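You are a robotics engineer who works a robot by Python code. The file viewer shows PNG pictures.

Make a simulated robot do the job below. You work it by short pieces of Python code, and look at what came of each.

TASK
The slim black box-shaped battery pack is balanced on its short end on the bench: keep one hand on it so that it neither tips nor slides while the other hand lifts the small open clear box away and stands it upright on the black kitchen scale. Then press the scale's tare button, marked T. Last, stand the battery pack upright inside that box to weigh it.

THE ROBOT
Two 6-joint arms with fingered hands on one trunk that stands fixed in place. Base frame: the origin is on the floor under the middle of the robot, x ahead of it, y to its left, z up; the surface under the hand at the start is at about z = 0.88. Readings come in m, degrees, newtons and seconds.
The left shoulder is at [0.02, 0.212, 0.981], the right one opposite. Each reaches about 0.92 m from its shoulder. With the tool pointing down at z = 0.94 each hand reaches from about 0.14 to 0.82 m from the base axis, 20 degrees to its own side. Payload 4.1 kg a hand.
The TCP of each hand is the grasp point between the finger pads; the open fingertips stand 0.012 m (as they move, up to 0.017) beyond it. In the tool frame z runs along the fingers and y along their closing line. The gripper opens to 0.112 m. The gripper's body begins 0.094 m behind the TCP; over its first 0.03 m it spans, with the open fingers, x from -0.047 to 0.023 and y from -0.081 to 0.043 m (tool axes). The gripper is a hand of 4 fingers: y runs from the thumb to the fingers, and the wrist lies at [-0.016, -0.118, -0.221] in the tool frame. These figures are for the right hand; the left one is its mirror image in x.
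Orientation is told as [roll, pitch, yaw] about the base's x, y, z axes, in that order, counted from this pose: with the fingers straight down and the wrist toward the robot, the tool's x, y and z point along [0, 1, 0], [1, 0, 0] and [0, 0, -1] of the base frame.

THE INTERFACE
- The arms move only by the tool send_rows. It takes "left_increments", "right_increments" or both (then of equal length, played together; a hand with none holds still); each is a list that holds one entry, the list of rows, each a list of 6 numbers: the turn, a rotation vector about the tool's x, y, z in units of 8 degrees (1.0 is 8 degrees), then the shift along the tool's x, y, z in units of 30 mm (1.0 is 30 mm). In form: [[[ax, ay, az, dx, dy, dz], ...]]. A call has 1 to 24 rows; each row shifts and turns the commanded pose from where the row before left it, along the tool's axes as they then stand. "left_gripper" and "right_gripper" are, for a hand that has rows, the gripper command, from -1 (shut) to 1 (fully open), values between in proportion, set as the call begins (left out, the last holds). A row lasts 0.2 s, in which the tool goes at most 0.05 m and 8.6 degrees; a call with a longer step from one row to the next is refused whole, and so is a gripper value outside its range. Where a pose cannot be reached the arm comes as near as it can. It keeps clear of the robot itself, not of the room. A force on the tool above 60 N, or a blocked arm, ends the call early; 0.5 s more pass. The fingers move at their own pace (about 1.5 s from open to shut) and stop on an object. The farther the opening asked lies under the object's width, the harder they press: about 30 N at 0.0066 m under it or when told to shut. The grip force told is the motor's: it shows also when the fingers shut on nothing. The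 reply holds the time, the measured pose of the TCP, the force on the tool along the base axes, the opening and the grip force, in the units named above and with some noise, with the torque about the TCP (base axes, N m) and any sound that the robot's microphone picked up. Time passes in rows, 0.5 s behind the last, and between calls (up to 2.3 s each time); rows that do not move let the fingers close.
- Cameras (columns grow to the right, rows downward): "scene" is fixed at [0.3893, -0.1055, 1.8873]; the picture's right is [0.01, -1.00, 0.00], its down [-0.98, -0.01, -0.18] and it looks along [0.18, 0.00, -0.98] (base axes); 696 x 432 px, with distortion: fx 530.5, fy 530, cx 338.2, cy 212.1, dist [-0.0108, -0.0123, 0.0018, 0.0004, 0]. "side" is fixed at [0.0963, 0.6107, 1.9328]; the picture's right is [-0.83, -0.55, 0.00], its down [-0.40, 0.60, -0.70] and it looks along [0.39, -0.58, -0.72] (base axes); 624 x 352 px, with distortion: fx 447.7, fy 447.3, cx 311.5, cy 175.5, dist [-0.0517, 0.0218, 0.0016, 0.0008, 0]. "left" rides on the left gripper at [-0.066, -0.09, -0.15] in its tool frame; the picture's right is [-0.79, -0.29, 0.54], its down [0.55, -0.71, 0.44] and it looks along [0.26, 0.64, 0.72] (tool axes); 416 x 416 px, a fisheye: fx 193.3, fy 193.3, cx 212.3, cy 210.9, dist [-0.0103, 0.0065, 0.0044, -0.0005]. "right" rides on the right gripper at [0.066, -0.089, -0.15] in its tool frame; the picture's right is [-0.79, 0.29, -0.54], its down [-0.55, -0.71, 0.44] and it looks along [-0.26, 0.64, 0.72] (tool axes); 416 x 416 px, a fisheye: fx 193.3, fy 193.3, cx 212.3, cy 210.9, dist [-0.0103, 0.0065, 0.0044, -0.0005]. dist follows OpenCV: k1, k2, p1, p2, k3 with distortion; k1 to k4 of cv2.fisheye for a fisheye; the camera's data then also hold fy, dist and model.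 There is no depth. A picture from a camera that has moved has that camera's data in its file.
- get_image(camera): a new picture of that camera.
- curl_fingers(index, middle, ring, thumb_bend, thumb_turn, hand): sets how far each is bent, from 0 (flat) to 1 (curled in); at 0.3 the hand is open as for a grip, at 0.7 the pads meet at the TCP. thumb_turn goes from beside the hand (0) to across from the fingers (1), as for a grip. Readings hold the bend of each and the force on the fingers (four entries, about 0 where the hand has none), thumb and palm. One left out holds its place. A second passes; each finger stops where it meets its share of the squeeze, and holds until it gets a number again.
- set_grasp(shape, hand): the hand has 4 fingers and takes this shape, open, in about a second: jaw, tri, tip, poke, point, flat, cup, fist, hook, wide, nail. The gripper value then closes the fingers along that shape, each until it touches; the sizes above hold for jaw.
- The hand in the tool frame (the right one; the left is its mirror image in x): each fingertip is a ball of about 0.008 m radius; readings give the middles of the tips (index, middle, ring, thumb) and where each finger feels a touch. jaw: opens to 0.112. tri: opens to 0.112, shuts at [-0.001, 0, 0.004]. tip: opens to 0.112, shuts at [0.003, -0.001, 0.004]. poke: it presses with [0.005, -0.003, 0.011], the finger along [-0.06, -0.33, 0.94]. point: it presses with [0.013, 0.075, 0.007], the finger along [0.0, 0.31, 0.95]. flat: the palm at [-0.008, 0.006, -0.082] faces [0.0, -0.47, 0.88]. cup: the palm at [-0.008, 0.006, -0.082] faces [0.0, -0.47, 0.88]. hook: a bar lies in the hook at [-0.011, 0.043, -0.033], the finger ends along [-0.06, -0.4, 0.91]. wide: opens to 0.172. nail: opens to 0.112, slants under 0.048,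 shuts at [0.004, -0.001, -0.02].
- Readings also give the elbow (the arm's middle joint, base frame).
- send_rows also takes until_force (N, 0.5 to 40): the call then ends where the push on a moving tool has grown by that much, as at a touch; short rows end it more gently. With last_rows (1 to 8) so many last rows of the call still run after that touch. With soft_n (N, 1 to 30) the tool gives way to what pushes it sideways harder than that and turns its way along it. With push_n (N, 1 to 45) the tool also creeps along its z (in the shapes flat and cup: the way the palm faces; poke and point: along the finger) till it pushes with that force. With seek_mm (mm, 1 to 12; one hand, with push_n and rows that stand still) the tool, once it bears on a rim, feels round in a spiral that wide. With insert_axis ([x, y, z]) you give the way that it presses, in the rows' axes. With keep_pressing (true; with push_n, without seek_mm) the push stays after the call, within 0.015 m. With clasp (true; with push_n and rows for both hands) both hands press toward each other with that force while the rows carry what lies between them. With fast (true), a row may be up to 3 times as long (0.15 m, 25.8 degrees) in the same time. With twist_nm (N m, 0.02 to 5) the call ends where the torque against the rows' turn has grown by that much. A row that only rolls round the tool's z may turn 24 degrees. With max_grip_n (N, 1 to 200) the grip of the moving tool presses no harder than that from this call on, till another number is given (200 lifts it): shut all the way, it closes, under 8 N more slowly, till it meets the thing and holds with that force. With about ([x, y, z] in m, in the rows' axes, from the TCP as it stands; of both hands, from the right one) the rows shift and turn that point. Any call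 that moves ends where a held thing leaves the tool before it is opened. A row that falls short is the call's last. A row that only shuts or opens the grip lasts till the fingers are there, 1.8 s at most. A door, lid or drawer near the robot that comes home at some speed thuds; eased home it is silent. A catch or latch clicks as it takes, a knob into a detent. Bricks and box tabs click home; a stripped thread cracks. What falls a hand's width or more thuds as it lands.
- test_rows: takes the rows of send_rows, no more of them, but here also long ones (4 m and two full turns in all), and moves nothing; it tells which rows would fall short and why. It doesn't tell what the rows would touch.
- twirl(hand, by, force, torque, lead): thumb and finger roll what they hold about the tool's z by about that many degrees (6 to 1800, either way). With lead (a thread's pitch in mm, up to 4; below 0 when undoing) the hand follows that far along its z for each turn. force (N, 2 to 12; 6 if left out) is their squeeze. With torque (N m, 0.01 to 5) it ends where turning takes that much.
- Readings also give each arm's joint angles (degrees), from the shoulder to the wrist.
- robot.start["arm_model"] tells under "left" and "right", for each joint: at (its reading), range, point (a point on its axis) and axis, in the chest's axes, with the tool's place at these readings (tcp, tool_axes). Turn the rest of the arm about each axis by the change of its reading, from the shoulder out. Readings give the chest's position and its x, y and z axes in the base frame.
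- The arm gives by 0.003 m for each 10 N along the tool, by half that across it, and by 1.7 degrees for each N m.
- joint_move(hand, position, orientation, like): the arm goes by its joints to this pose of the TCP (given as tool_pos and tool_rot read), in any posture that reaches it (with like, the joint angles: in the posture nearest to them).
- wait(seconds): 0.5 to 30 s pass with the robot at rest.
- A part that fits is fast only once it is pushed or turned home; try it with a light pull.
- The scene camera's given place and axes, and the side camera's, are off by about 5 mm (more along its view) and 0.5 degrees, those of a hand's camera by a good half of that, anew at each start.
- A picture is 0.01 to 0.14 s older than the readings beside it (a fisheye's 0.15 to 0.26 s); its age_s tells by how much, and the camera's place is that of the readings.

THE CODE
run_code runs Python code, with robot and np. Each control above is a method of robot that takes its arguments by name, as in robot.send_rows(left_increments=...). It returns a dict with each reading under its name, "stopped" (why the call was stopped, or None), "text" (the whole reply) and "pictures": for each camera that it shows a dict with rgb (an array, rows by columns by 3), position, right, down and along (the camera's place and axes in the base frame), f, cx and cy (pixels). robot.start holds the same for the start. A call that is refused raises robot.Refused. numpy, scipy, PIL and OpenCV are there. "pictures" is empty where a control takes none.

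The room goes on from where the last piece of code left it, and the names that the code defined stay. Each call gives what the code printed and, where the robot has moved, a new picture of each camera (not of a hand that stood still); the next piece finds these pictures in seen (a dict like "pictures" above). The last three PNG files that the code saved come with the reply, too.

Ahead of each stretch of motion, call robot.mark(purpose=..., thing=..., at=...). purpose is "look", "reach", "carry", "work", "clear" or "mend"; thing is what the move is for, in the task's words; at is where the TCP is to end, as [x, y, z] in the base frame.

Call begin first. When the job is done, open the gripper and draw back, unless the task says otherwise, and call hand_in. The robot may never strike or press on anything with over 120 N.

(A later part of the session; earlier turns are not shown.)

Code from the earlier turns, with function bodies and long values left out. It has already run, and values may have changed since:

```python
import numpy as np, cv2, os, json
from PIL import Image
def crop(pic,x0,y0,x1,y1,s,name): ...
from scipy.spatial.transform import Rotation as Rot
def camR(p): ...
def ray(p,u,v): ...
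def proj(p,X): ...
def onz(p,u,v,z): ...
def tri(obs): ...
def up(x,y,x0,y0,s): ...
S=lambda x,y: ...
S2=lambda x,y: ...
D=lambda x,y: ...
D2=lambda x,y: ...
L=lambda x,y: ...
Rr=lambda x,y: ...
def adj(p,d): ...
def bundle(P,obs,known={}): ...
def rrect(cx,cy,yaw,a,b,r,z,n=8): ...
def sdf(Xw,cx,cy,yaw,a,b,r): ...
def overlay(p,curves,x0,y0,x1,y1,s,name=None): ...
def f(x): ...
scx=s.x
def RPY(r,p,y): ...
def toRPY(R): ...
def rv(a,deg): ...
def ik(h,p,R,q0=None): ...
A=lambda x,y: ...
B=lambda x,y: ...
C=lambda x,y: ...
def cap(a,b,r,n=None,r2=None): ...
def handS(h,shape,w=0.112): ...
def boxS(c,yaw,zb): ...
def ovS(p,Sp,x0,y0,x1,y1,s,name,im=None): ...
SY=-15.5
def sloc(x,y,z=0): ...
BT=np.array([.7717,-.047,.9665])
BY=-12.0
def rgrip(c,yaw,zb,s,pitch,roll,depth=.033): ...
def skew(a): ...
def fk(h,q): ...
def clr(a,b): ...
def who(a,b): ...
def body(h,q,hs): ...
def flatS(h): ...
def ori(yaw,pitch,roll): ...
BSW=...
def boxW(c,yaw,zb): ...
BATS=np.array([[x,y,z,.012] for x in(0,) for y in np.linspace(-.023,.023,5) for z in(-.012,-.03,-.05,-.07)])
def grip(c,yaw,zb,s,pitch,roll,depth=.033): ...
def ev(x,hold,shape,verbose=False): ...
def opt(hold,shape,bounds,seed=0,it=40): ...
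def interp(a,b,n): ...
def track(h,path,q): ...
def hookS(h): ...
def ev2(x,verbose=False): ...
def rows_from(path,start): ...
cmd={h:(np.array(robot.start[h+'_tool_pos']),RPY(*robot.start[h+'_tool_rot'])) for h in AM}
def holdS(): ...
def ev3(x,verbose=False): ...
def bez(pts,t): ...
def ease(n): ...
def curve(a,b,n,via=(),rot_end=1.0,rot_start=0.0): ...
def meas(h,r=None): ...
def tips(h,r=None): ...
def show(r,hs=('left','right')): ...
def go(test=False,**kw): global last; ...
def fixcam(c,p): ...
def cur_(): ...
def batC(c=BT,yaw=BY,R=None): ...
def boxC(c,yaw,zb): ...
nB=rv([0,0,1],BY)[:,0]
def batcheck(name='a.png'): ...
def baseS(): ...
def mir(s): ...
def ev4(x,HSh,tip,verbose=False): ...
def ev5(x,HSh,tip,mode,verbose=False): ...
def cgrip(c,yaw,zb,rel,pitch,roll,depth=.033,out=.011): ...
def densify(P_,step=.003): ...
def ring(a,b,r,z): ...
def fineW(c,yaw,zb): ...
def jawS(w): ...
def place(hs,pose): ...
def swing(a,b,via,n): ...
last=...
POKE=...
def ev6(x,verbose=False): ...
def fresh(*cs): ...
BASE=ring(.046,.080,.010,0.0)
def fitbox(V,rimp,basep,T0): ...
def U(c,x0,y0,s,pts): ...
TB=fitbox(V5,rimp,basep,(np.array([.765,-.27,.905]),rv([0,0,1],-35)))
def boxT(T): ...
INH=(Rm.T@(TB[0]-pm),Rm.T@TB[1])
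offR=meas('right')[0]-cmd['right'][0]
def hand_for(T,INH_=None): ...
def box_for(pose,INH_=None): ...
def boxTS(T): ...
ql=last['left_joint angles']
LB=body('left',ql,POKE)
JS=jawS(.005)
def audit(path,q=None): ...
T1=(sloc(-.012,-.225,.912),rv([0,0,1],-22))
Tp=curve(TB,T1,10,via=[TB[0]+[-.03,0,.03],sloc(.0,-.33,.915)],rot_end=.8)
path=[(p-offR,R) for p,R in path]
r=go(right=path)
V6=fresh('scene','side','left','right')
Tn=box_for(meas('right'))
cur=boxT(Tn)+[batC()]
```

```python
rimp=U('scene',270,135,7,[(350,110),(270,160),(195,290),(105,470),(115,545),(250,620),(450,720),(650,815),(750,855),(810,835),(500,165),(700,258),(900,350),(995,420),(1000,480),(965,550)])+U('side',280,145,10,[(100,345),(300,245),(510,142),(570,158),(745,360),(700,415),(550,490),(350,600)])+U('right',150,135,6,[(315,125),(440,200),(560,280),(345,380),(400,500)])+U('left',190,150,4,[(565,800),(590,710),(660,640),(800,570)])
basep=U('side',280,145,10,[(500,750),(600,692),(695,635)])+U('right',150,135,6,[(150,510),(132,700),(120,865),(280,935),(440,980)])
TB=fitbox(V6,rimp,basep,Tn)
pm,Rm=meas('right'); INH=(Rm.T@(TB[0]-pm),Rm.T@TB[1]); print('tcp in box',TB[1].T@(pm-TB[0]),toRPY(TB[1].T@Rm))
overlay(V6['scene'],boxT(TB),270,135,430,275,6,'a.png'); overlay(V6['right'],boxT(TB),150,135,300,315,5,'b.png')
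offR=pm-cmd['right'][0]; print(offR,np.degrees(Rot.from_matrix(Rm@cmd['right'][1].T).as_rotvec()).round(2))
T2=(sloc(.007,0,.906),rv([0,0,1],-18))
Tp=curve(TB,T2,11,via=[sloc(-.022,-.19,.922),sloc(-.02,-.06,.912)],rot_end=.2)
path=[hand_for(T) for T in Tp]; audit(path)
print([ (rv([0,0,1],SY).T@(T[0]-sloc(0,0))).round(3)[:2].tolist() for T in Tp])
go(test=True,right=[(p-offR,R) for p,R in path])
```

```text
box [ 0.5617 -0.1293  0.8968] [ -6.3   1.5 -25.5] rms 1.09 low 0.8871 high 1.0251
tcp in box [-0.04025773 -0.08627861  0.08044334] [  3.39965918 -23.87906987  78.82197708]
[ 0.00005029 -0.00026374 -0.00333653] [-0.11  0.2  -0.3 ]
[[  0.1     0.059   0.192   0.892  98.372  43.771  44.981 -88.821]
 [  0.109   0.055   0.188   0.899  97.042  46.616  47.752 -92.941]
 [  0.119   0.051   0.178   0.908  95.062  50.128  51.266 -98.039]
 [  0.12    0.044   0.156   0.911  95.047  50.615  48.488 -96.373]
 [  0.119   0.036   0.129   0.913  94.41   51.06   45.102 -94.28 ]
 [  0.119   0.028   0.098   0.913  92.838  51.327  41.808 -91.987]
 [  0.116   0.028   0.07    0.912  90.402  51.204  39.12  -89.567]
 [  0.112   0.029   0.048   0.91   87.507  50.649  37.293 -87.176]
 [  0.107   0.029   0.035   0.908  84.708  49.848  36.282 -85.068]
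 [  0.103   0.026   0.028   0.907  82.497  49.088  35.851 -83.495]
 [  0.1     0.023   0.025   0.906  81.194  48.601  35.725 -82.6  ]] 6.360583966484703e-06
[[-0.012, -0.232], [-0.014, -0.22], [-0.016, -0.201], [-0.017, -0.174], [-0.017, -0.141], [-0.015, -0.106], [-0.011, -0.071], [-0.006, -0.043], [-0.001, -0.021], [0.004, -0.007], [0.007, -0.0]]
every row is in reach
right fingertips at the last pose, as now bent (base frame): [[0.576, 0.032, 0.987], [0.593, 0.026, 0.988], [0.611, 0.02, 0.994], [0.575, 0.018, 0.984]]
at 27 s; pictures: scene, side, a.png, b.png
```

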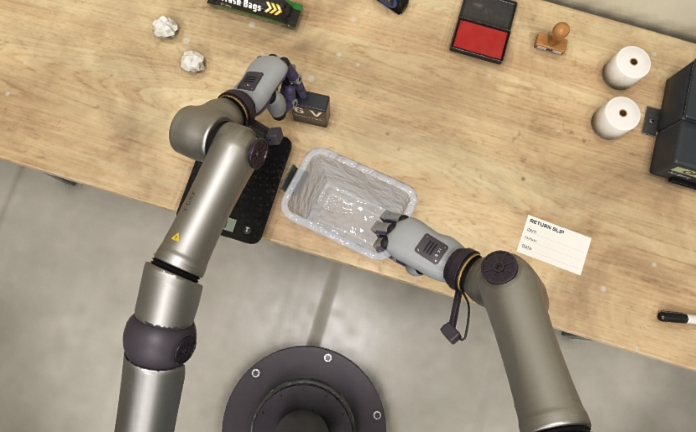

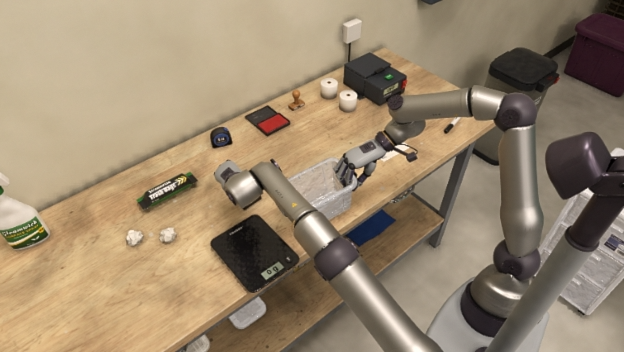

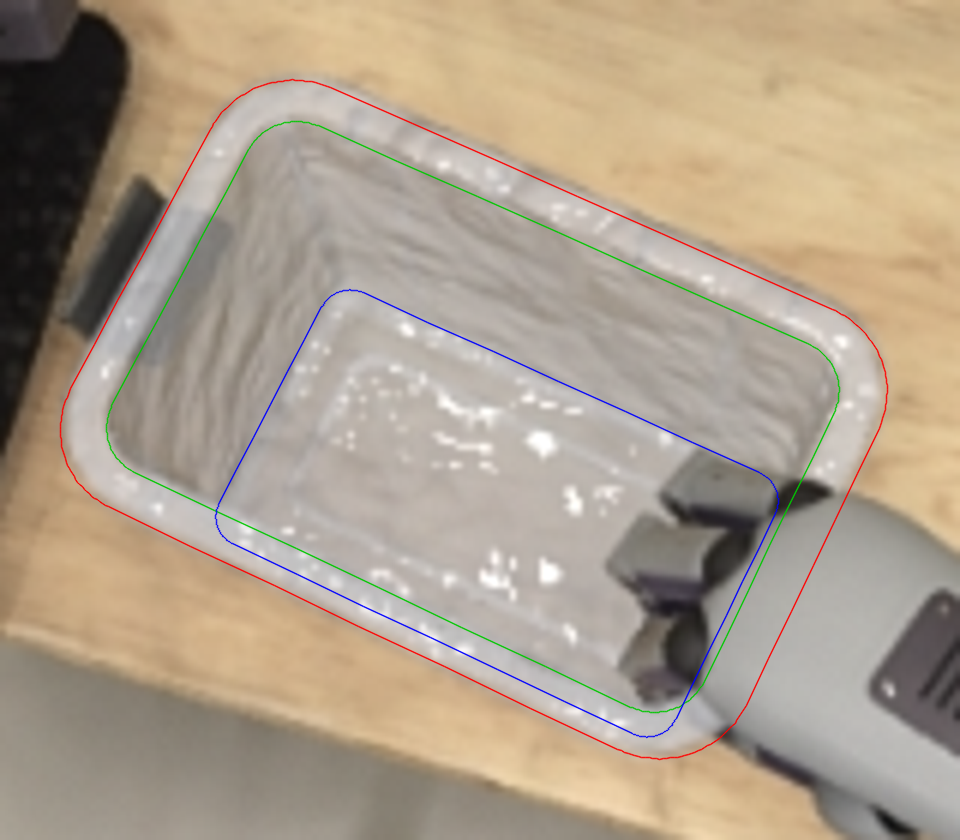

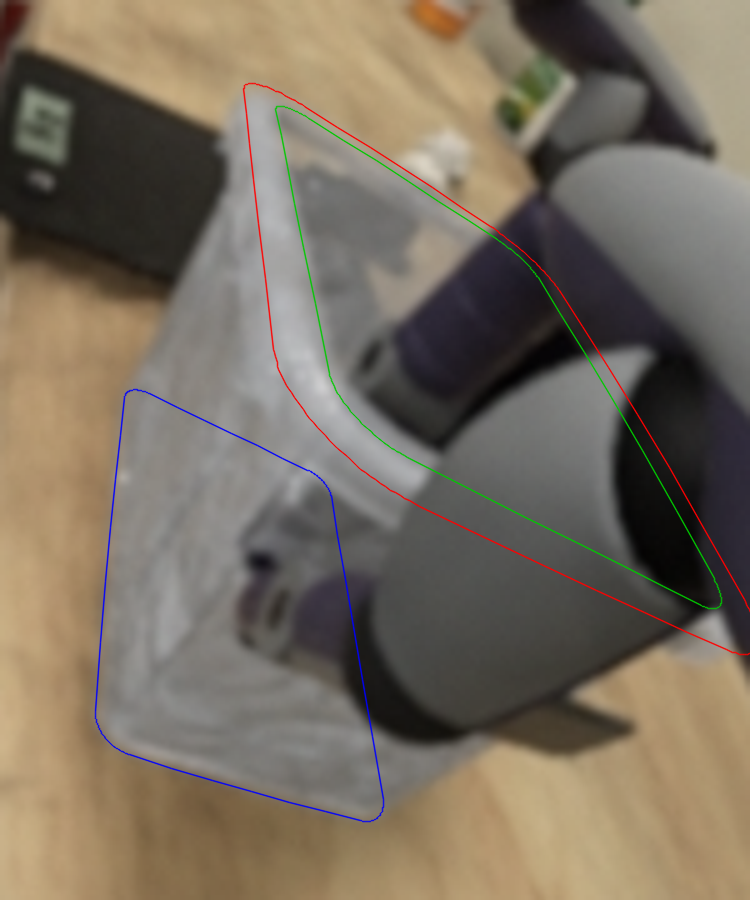

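```python
T1=(sloc(-.018,-.185,.915),rv([0,0,1],-20))
Tp=curve(TB,T1,5,via=[sloc(-.016,-.22,.915)],rot_end=.8)
path=[hand_for(T) for T in Tp]; audit(path)
path=[(p-offR,R) for p,R in path]; path+=[path[-1]]*2
r=go(right=path); print(r['right_fingertips'])
V7=fresh('scene','side','left','right')
Tn=box_for(meas('right')); cur=boxT(Tn)
overlay(V7['scene'],cur,250,130,410,270,7,'a.png'); overlay(V7['side'],cur,270,155,360,240,10,'b.png'); overlay(V7['right'],cur,150,135,300,315,6,'c.png');
```

```text
[[  0.1     0.059   0.192   0.893  98.711  43.302  44.367 -87.845]
 [  0.108   0.055   0.187   0.902  98.014  45.841  46.177 -90.918]
 [  0.117   0.052   0.179   0.911  97.302  48.959  47.926 -94.701]
 [  0.12    0.048   0.17    0.915  97.008  50.88   48.15  -96.622]
 [  0.12    0.045   0.164   0.915  97.11   51.088  47.17  -96.208]] 7.643347270528806e-07
t 29.0 stopped: None
  left [0.7739, -0.0278, 0.9785] [-23.2, -11.8, -9.9] F [0.8, -1.0, 3.1] [0.93, -0.87, 4.06] M [-0.01, -0.02, -0.01] w 0.0 0.1 ff [2.9, 0.0, 0.1, 0.0, 0.0, 0.0] bend [0.74, 0.91, 0.94, 1.0, 1.0] q [-20.4, 64.7, 0.0, 35.0, -4.1, 35.6, 10.3]
  right [0.5041, -0.1436, 0.9995] [3.5, -24.0, 58.7] F [0.1, -0.4, -1.0] [0.15, 0.43, -2.02] M [-0.12, 0.1, 0.0] w 0.0017 29.8 ff [19.1, 7.0, 1.6, 0.0, 26.3, 0.0] bend [0.71, 0.7, 0.68, 0.67, 1.0] q [1.6, 20.1, 0.0, 96.5, 50.7, 47.3, -95.4]
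   ["right joints allow a turn about the tool's z of: [40.0, -120.0]", 'left_touch: [[-0.001, -0.0034, 0.0092], -, -, -]', 'right_touch: [[0.0086, -0.0002, 0.0028], [-0.0116, 0.0009, 0.0019], [-0.0305, 0.0068, -0.0024], [0.0023, -0.0036, 0.0039]]']
[[0.006, 0.0037, 0.0035], [-0.0105, 0.0062, 0.0042], [-0.0295, 0.0127, -0.0005], [0.0011, -0.0087, 0.0017]]
at 29 s; pictures: scene, right, side, a.png, b.png, c.png
```

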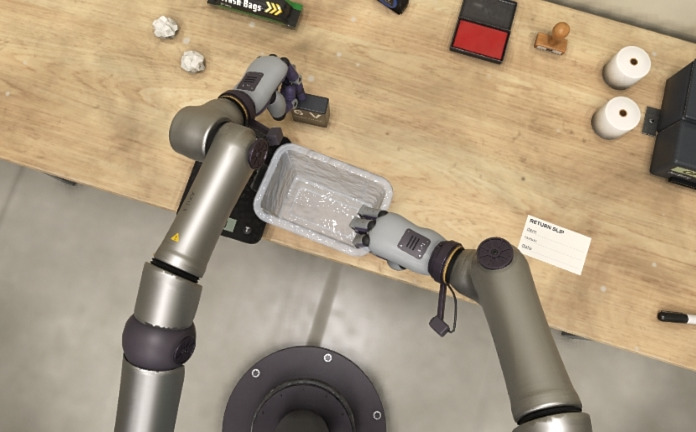

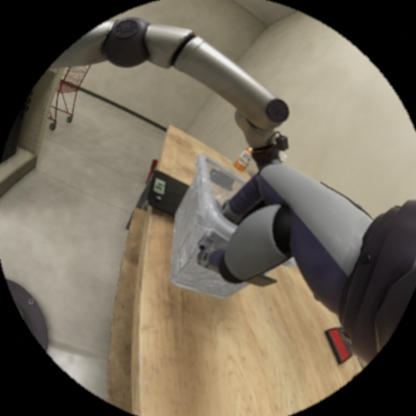

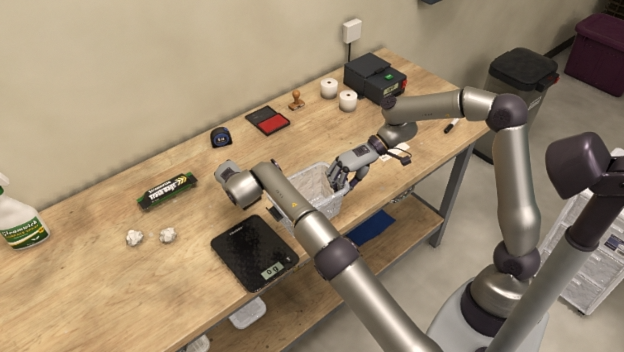

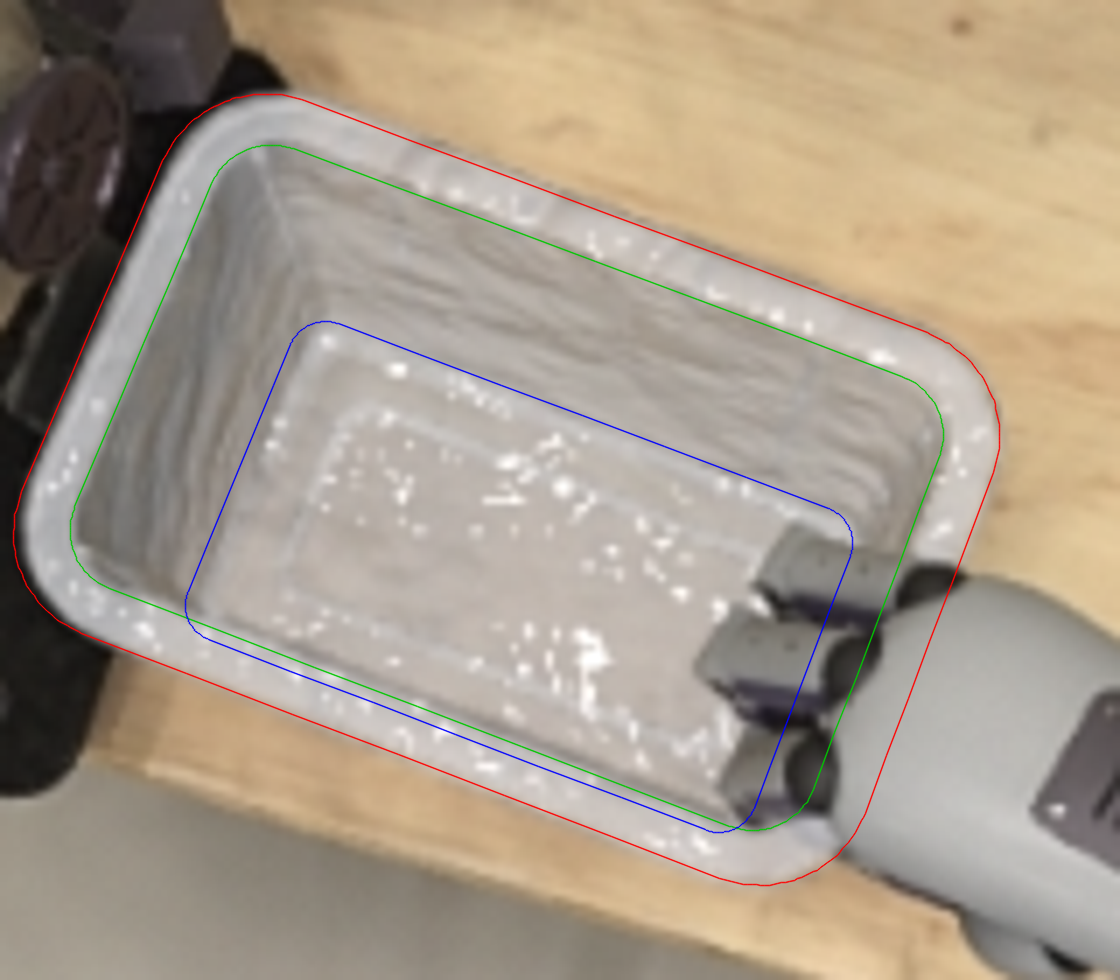

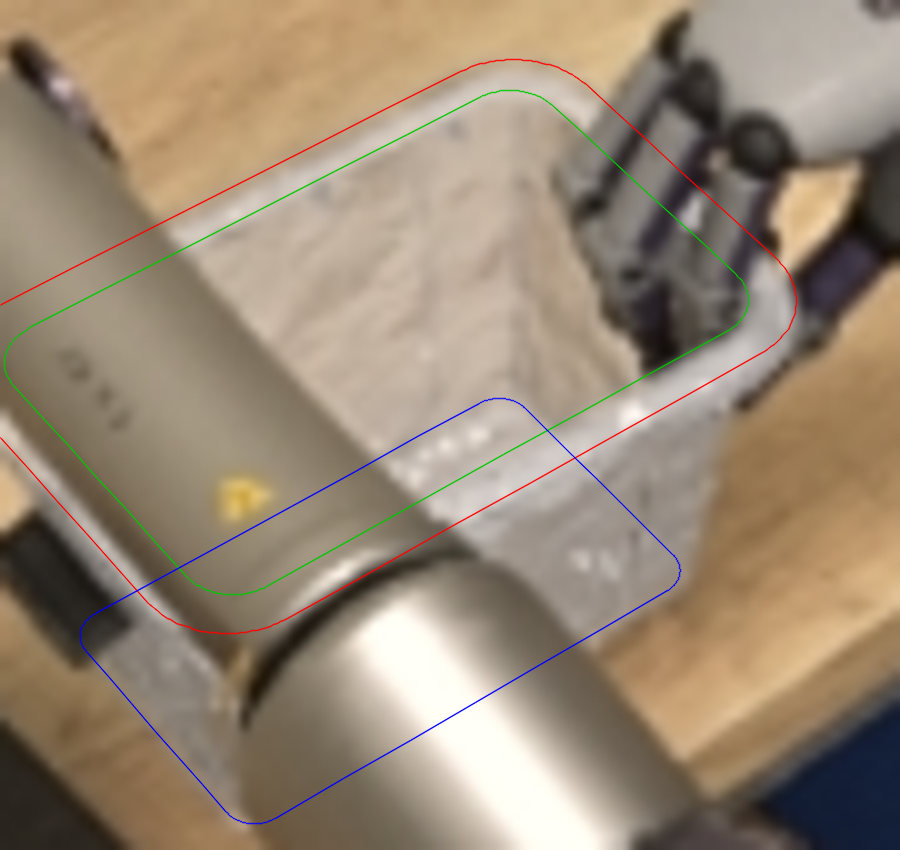

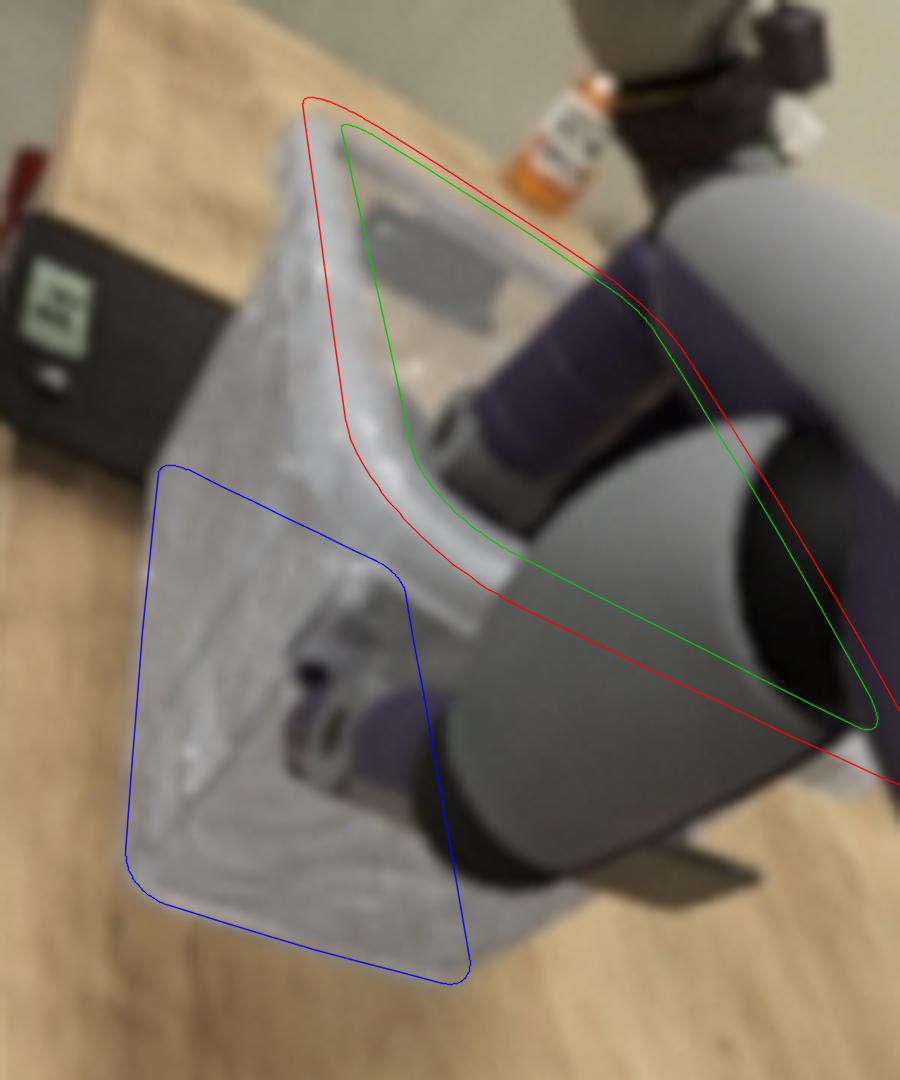

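```python
print(last['left_fingertips'],rv([0,0,1],BY).T@(tips('left')[0]-BT))
cur=[batC()]+[tips('left')[0][None]]
a=overlay(V7['scene'],cur,270,70,350,140,9); b=overlay(V6['scene'],cur,270,70,350,140,9); Image.fromarray(np.hstack([b,a])).save('a.png')
a=overlay(V7['left'],cur,190,215,290,320,7); b=overlay(V6['left'],cur,190,215,290,320,7); Image.fromarray(np.hstack([b,a])).save('b.png')
crop(V7['left'],0,0,416,416,2,'c.png')
```

```text
[[-0.0065, -0.005, 0.0013], [0.0118, -0.0162, -0.0353], [0.0273, -0.0213, -0.0458], [-0.0067, -0.0035, -0.0455]] [-0.00677244  0.01256611  0.0123144 ]
at 29 s; pictures: a.png, b.png, c.png
```

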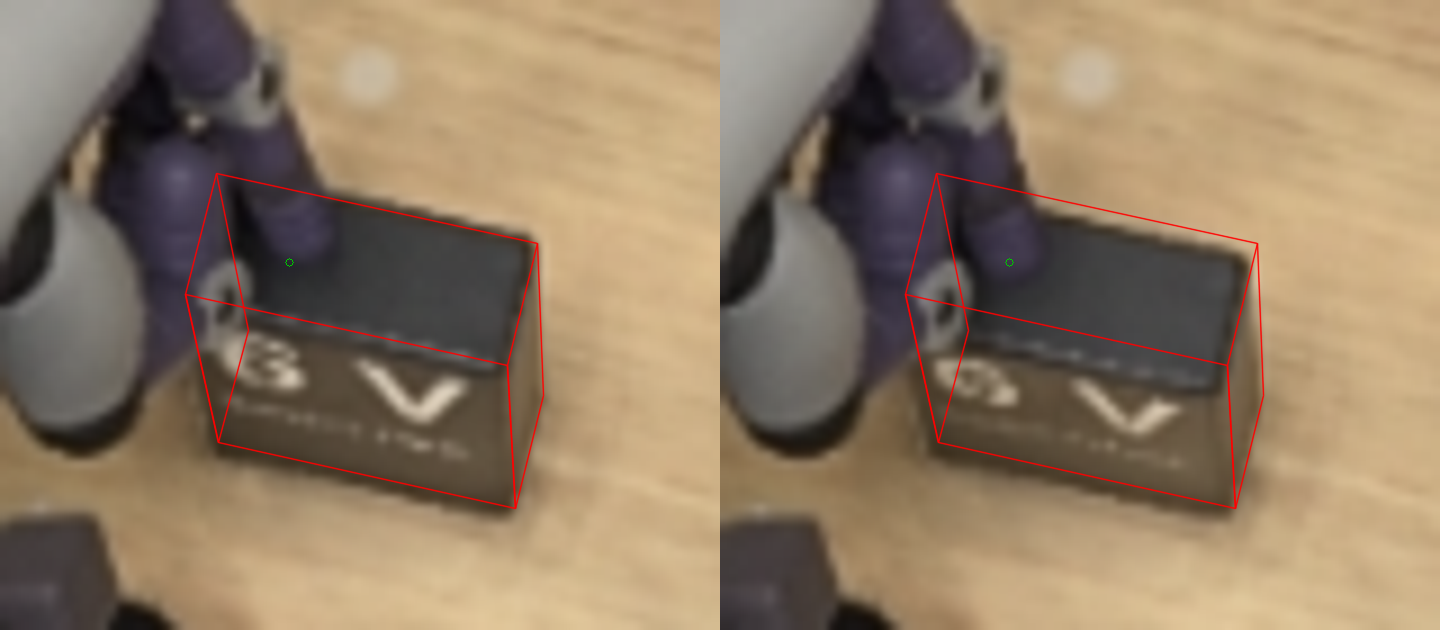

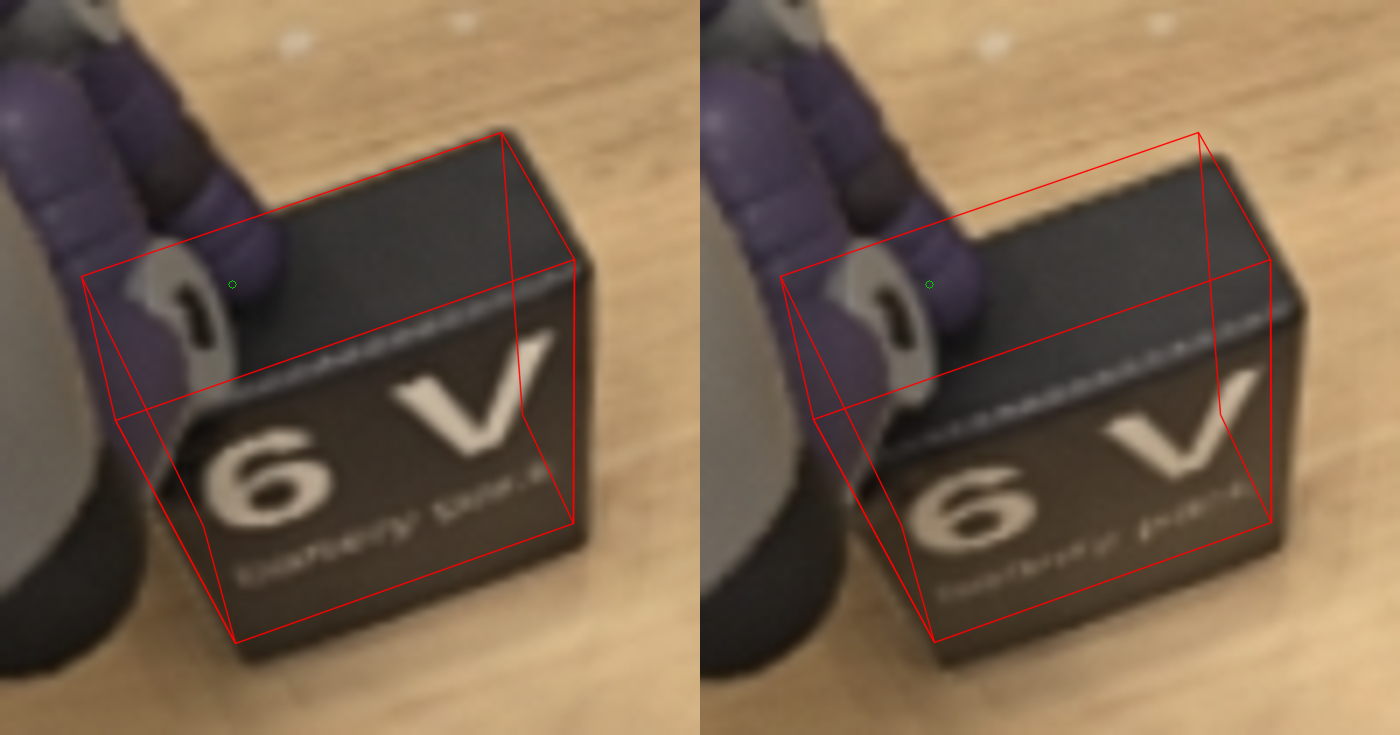

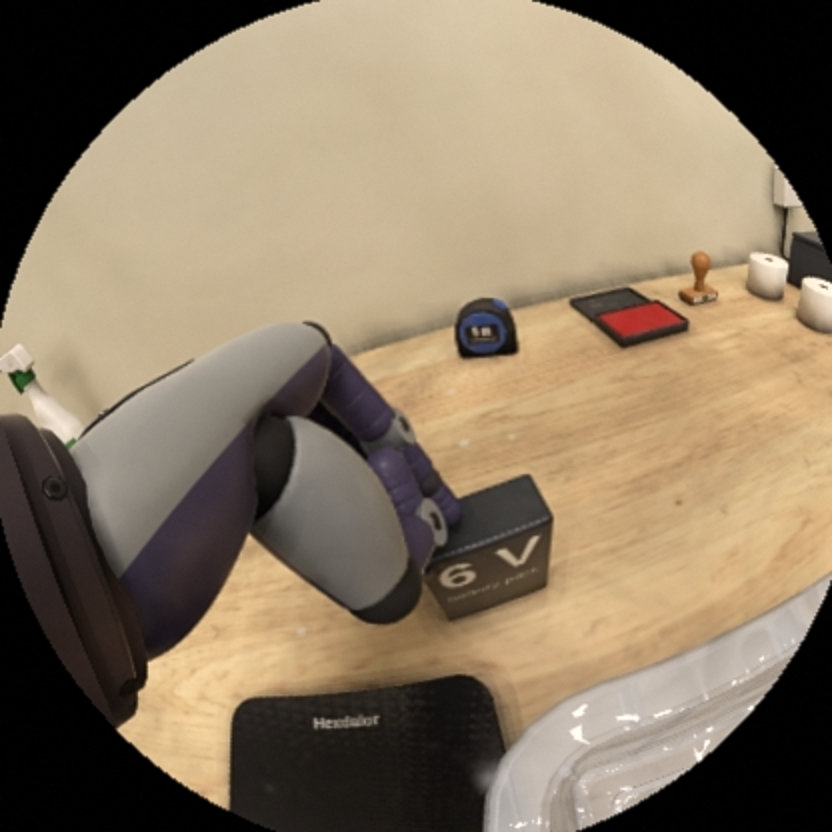

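```python
offR=meas('right')[0]-cmd['right'][0]
T0_=box_for((cmd['right'][0]+offR,cmd['right'][1]))
T2=(sloc(.007,0,.909),rv([0,0,1],-19))
Tp=curve(T0_,T2,8,via=[sloc(-.022,-.06,.914)])
path=[hand_for(T) for T in Tp]; audit(path)
path=[(p-offR,R) for p,R in path]
c0=cmd['left']; pl=curve(c0,(c0[0]+.002*nB+[0,-.0005,0],c0[1]),3); pl+=[pl[-1]]*5
robot.mark(purpose='carry',thing='clear box',at=(path[-1][0]-[0,0,.012]).round(3).tolist())
r=go(left=pl,right=path); print(r['left_fingertips'][0],rv([0,0,1],BY).T@(tips('left')[0]-BT))
V8=fresh('scene','side','left','right')
Tn=box_for(meas('right')); cur=boxT(Tn)+[batC(),rrect(*scx,.896)]
overlay(V8['scene'],cur,150,70,350,260,6,'a.png'); overlay(V8['side'],cur,190,160,340,300,7,'b.png'); overlay(V8['right'],cur,110,100,320,340,5,'c.png');
```

```text
[[  0.118   0.04    0.149   0.918  96.397  50.901  45.765 -94.563]
 [  0.118   0.032   0.129   0.917  96.037  51.479  42.999 -93.411]
 [  0.119   0.025   0.103   0.916  94.78   51.922  39.909 -91.694]
 [  0.118   0.026   0.075   0.914  92.451  51.871  37.27  -89.479]
 [  0.115   0.027   0.052   0.912  89.362  51.202  35.512 -86.983]
 [  0.11    0.026   0.036   0.911  86.157  50.15   34.643 -84.603]
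 [  0.105   0.026   0.028   0.91   83.541  49.141  34.38  -82.771]
 [  0.102   0.024   0.024   0.909  82.069  48.539  34.365 -81.782]] 6.342309711147455e-06
t 31.2 stopped: None
  left [0.7752, -0.029, 0.9787] [-23.2, -11.8, -9.9] F [0.1, 0.5, 3.8] None M [-0.02, 0.0, 0.03] w 0.0 0.1 ff [3.4, 0.1, 0.0, 0.1, 0.1, 0.1] bend [0.76, 0.91, 0.94, 1.0, 1.0] q [-20.4, 65.5, 0.0, 33.3, -4.1, 36.5, 10.3]
  right [0.5749, 0.0255, 0.9883] [3.2, -23.9, 60.0] F [-0.4, 0.4, -1.6] None M [-0.12, 0.11, -0.01] w 0.0017 29.7 ff [19.8, 6.3, 2.6, 0.1, 26.6, 0.0] bend [0.71, 0.71, 0.69, 0.67, 1.0] q [-17.0, 36.5, 0.0, 82.2, 48.7, 34.3, -82.3]
   ["left joints allow a turn about the tool's z of: [10.0, -30.0]", "right joints allow a turn about the tool's z of: [20.0, -70.0]", 'left_touch: [[0.0, -0.0076, 0.0078], -, -, -]', 'right_touch: [[0.0081, 0.0001, 0.0032], [-0.012, 0.0009, 0.0018], [-0.0299, 0.0058, -0.0029], [0.002, -0.0037, 0.0039]]']
[-0.0047, -0.0106, -0.001] [-0.01111027  0.01401001  0.01274445]
at 31 s; pictures: scene, right, side, a.png, b.png, c.png
```

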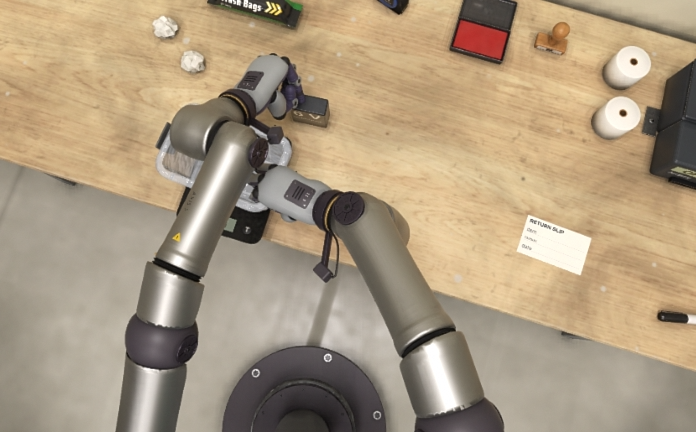

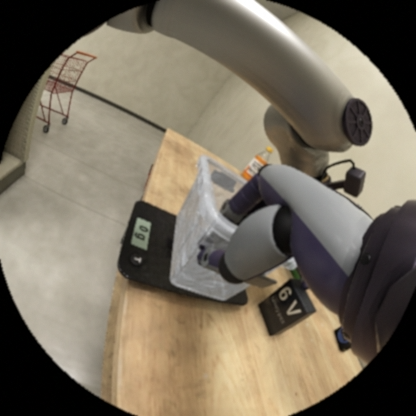

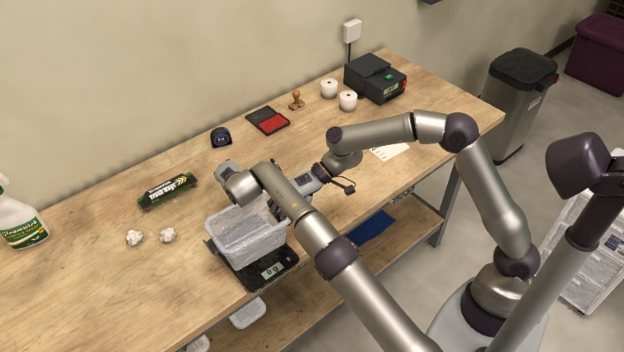

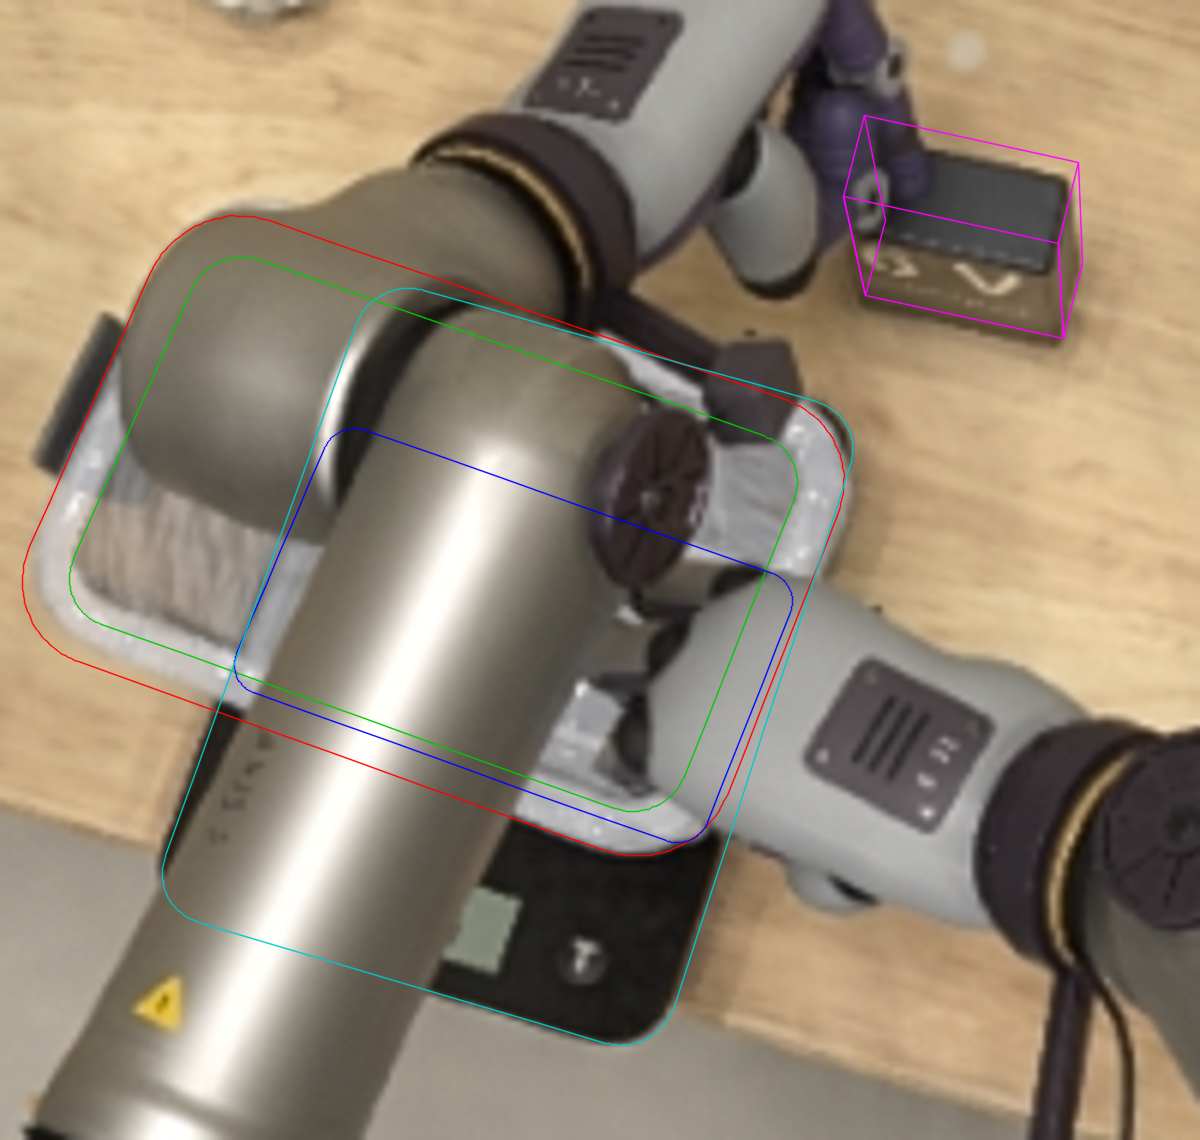

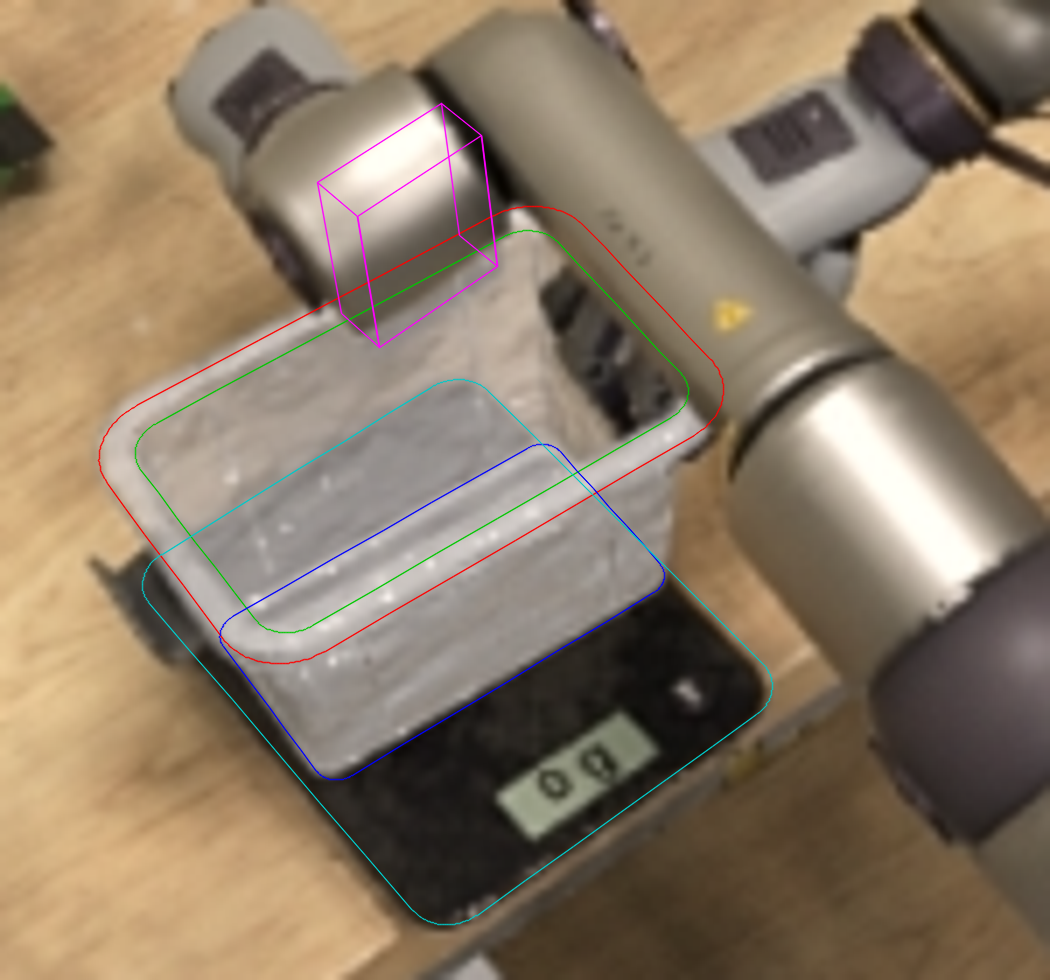

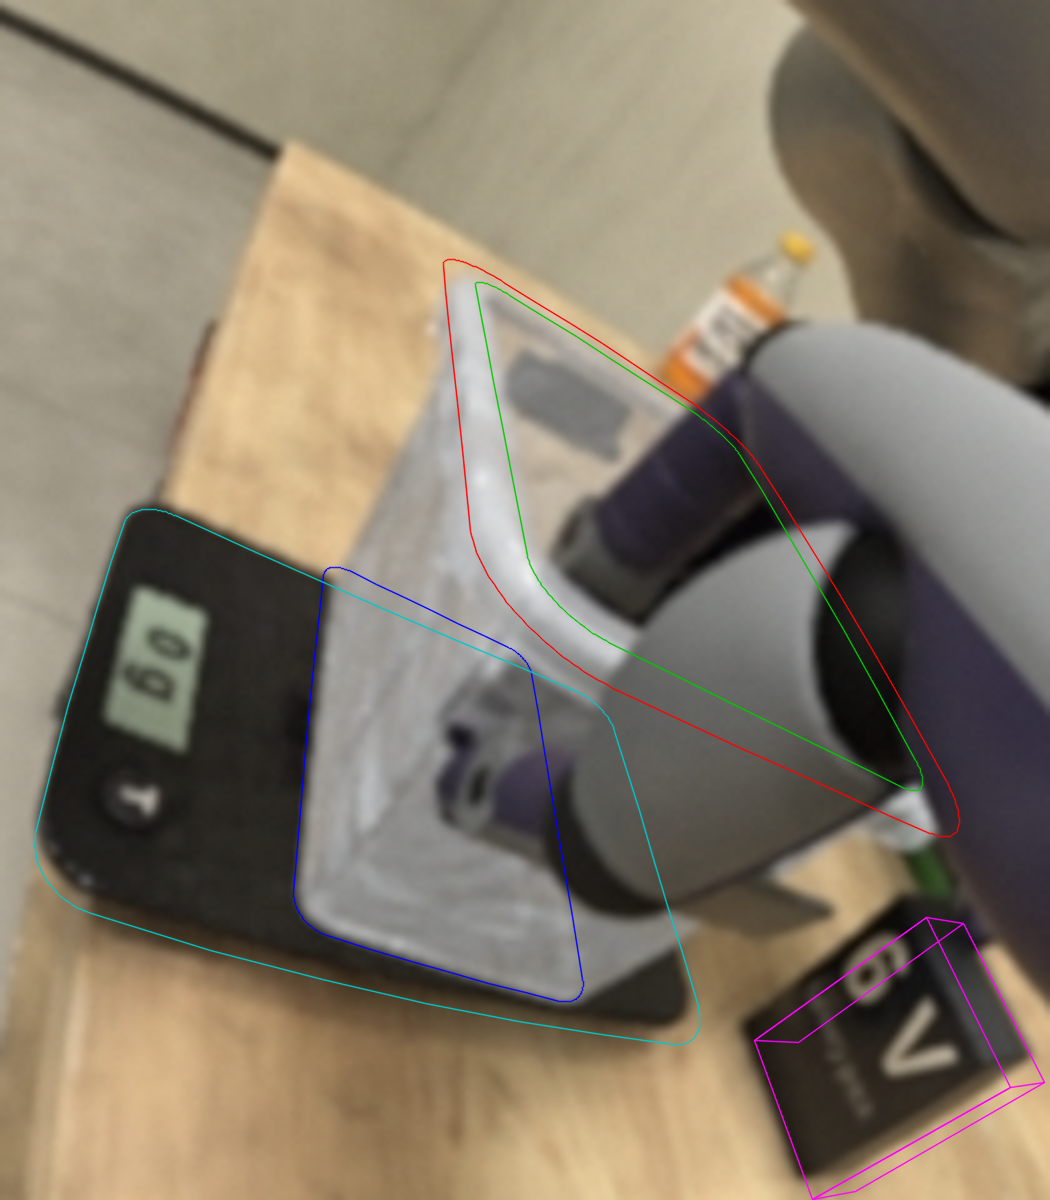

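```python
c0=cmd['left']; tl=np.array(last['left_fingertips'][0]); ptn=c0[0]+c0[1]@tl+.0055*nB
Rn=rv(rv([0,0,1],-10)@[0,1,0],-1.0)@c0[1]; L2=(ptn-Rn@tl,Rn)
print(ik('left',*L2,last['left_joint angles']),ik('left',*c0,last['left_joint angles'])[0].round(1),toRPY(Rn))
pl=interp(c0,L2,2); pl+=[pl[-1]]*3
c1=cmd['right']; pr_=[(c1[0]-[0,0,d],c1[1]) for d in(.0045,.008,.0105,.0105,.0105)]
r=go(left=pl,right=pr_); print(r['left_fingertips'][0],rv([0,0,1],BY).T@(tips('left')[0]-BT))
V9=fresh('scene','side','right')
Tn=box_for(meas('right')); cur=boxT(Tn)+[batC(),rrect(*scx,.896)]
batcheck('a.png'); overlay(V9['side'],[],190,160,340,300,7,'b.png'); overlay(V9['right'],[],110,100,320,340,5,'c.png');
```

```text
(array([-20.20179172,  67.74584633,   0.        ,  29.11849385,  -3.66054032,  37.80312341,   9.32870438]), np.float64(9.280776910870495e-06)) [-20.3  66.5   0.   31.5  -4.   37.6  10. ] [-23.  -12.5 -10. ]
t 32.8 stopped: None
  left [0.7797, -0.0303, 0.9773] [-22.9, -12.6, -10.0] F [0.6, 0.4, 1.4] [0.67, -0.18, 2.1] M [0.02, -0.01, 0.0] w 0.0 0.1 ff [0.7, 0.1, 0.0, 0.0, 0.0, 0.1] bend [0.76, 0.91, 0.94, 1.0, 1.0] q [-20.3, 66.7, 0.0, 31.2, -3.9, 36.6, 9.7]
  right [0.5772, 0.023, 0.983] [3.2, -24.2, 59.9] F [-0.7, -0.5, 8.7] [-0.54, -0.89, 8.16] M [-0.1, 0.18, -0.02] w 0.0009 29.7 ff [21.7, 6.0, 2.8, 0.0, 27.6, 0.0] bend [0.71, 0.71, 0.69, 0.68, 1.0] q [-16.3, 36.8, 0.0, 82.7, 50.4, 34.0, -84.4]
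   ["left joints allow a turn about the tool's z of: [10.0, -30.0]", "right joints allow a turn about the tool's z of: [30.0, -70.0]", 'left_touch: [[-0.0008, -0.0085, 0.007], -, -, -]', 'right_touch: [[0.0083, -0.0006, 0.0034], [-0.0116, 0.0011, 0.0015], [-0.0297, 0.0063, -0.003], [0.0004, -0.005, 0.0036]]']
[-0.0047, -0.0106, -0.001] [-0.00644738  0.01367835  0.01117152]
at 33 s; pictures: scene, right, left, side, a.png, b.png, c.png
```

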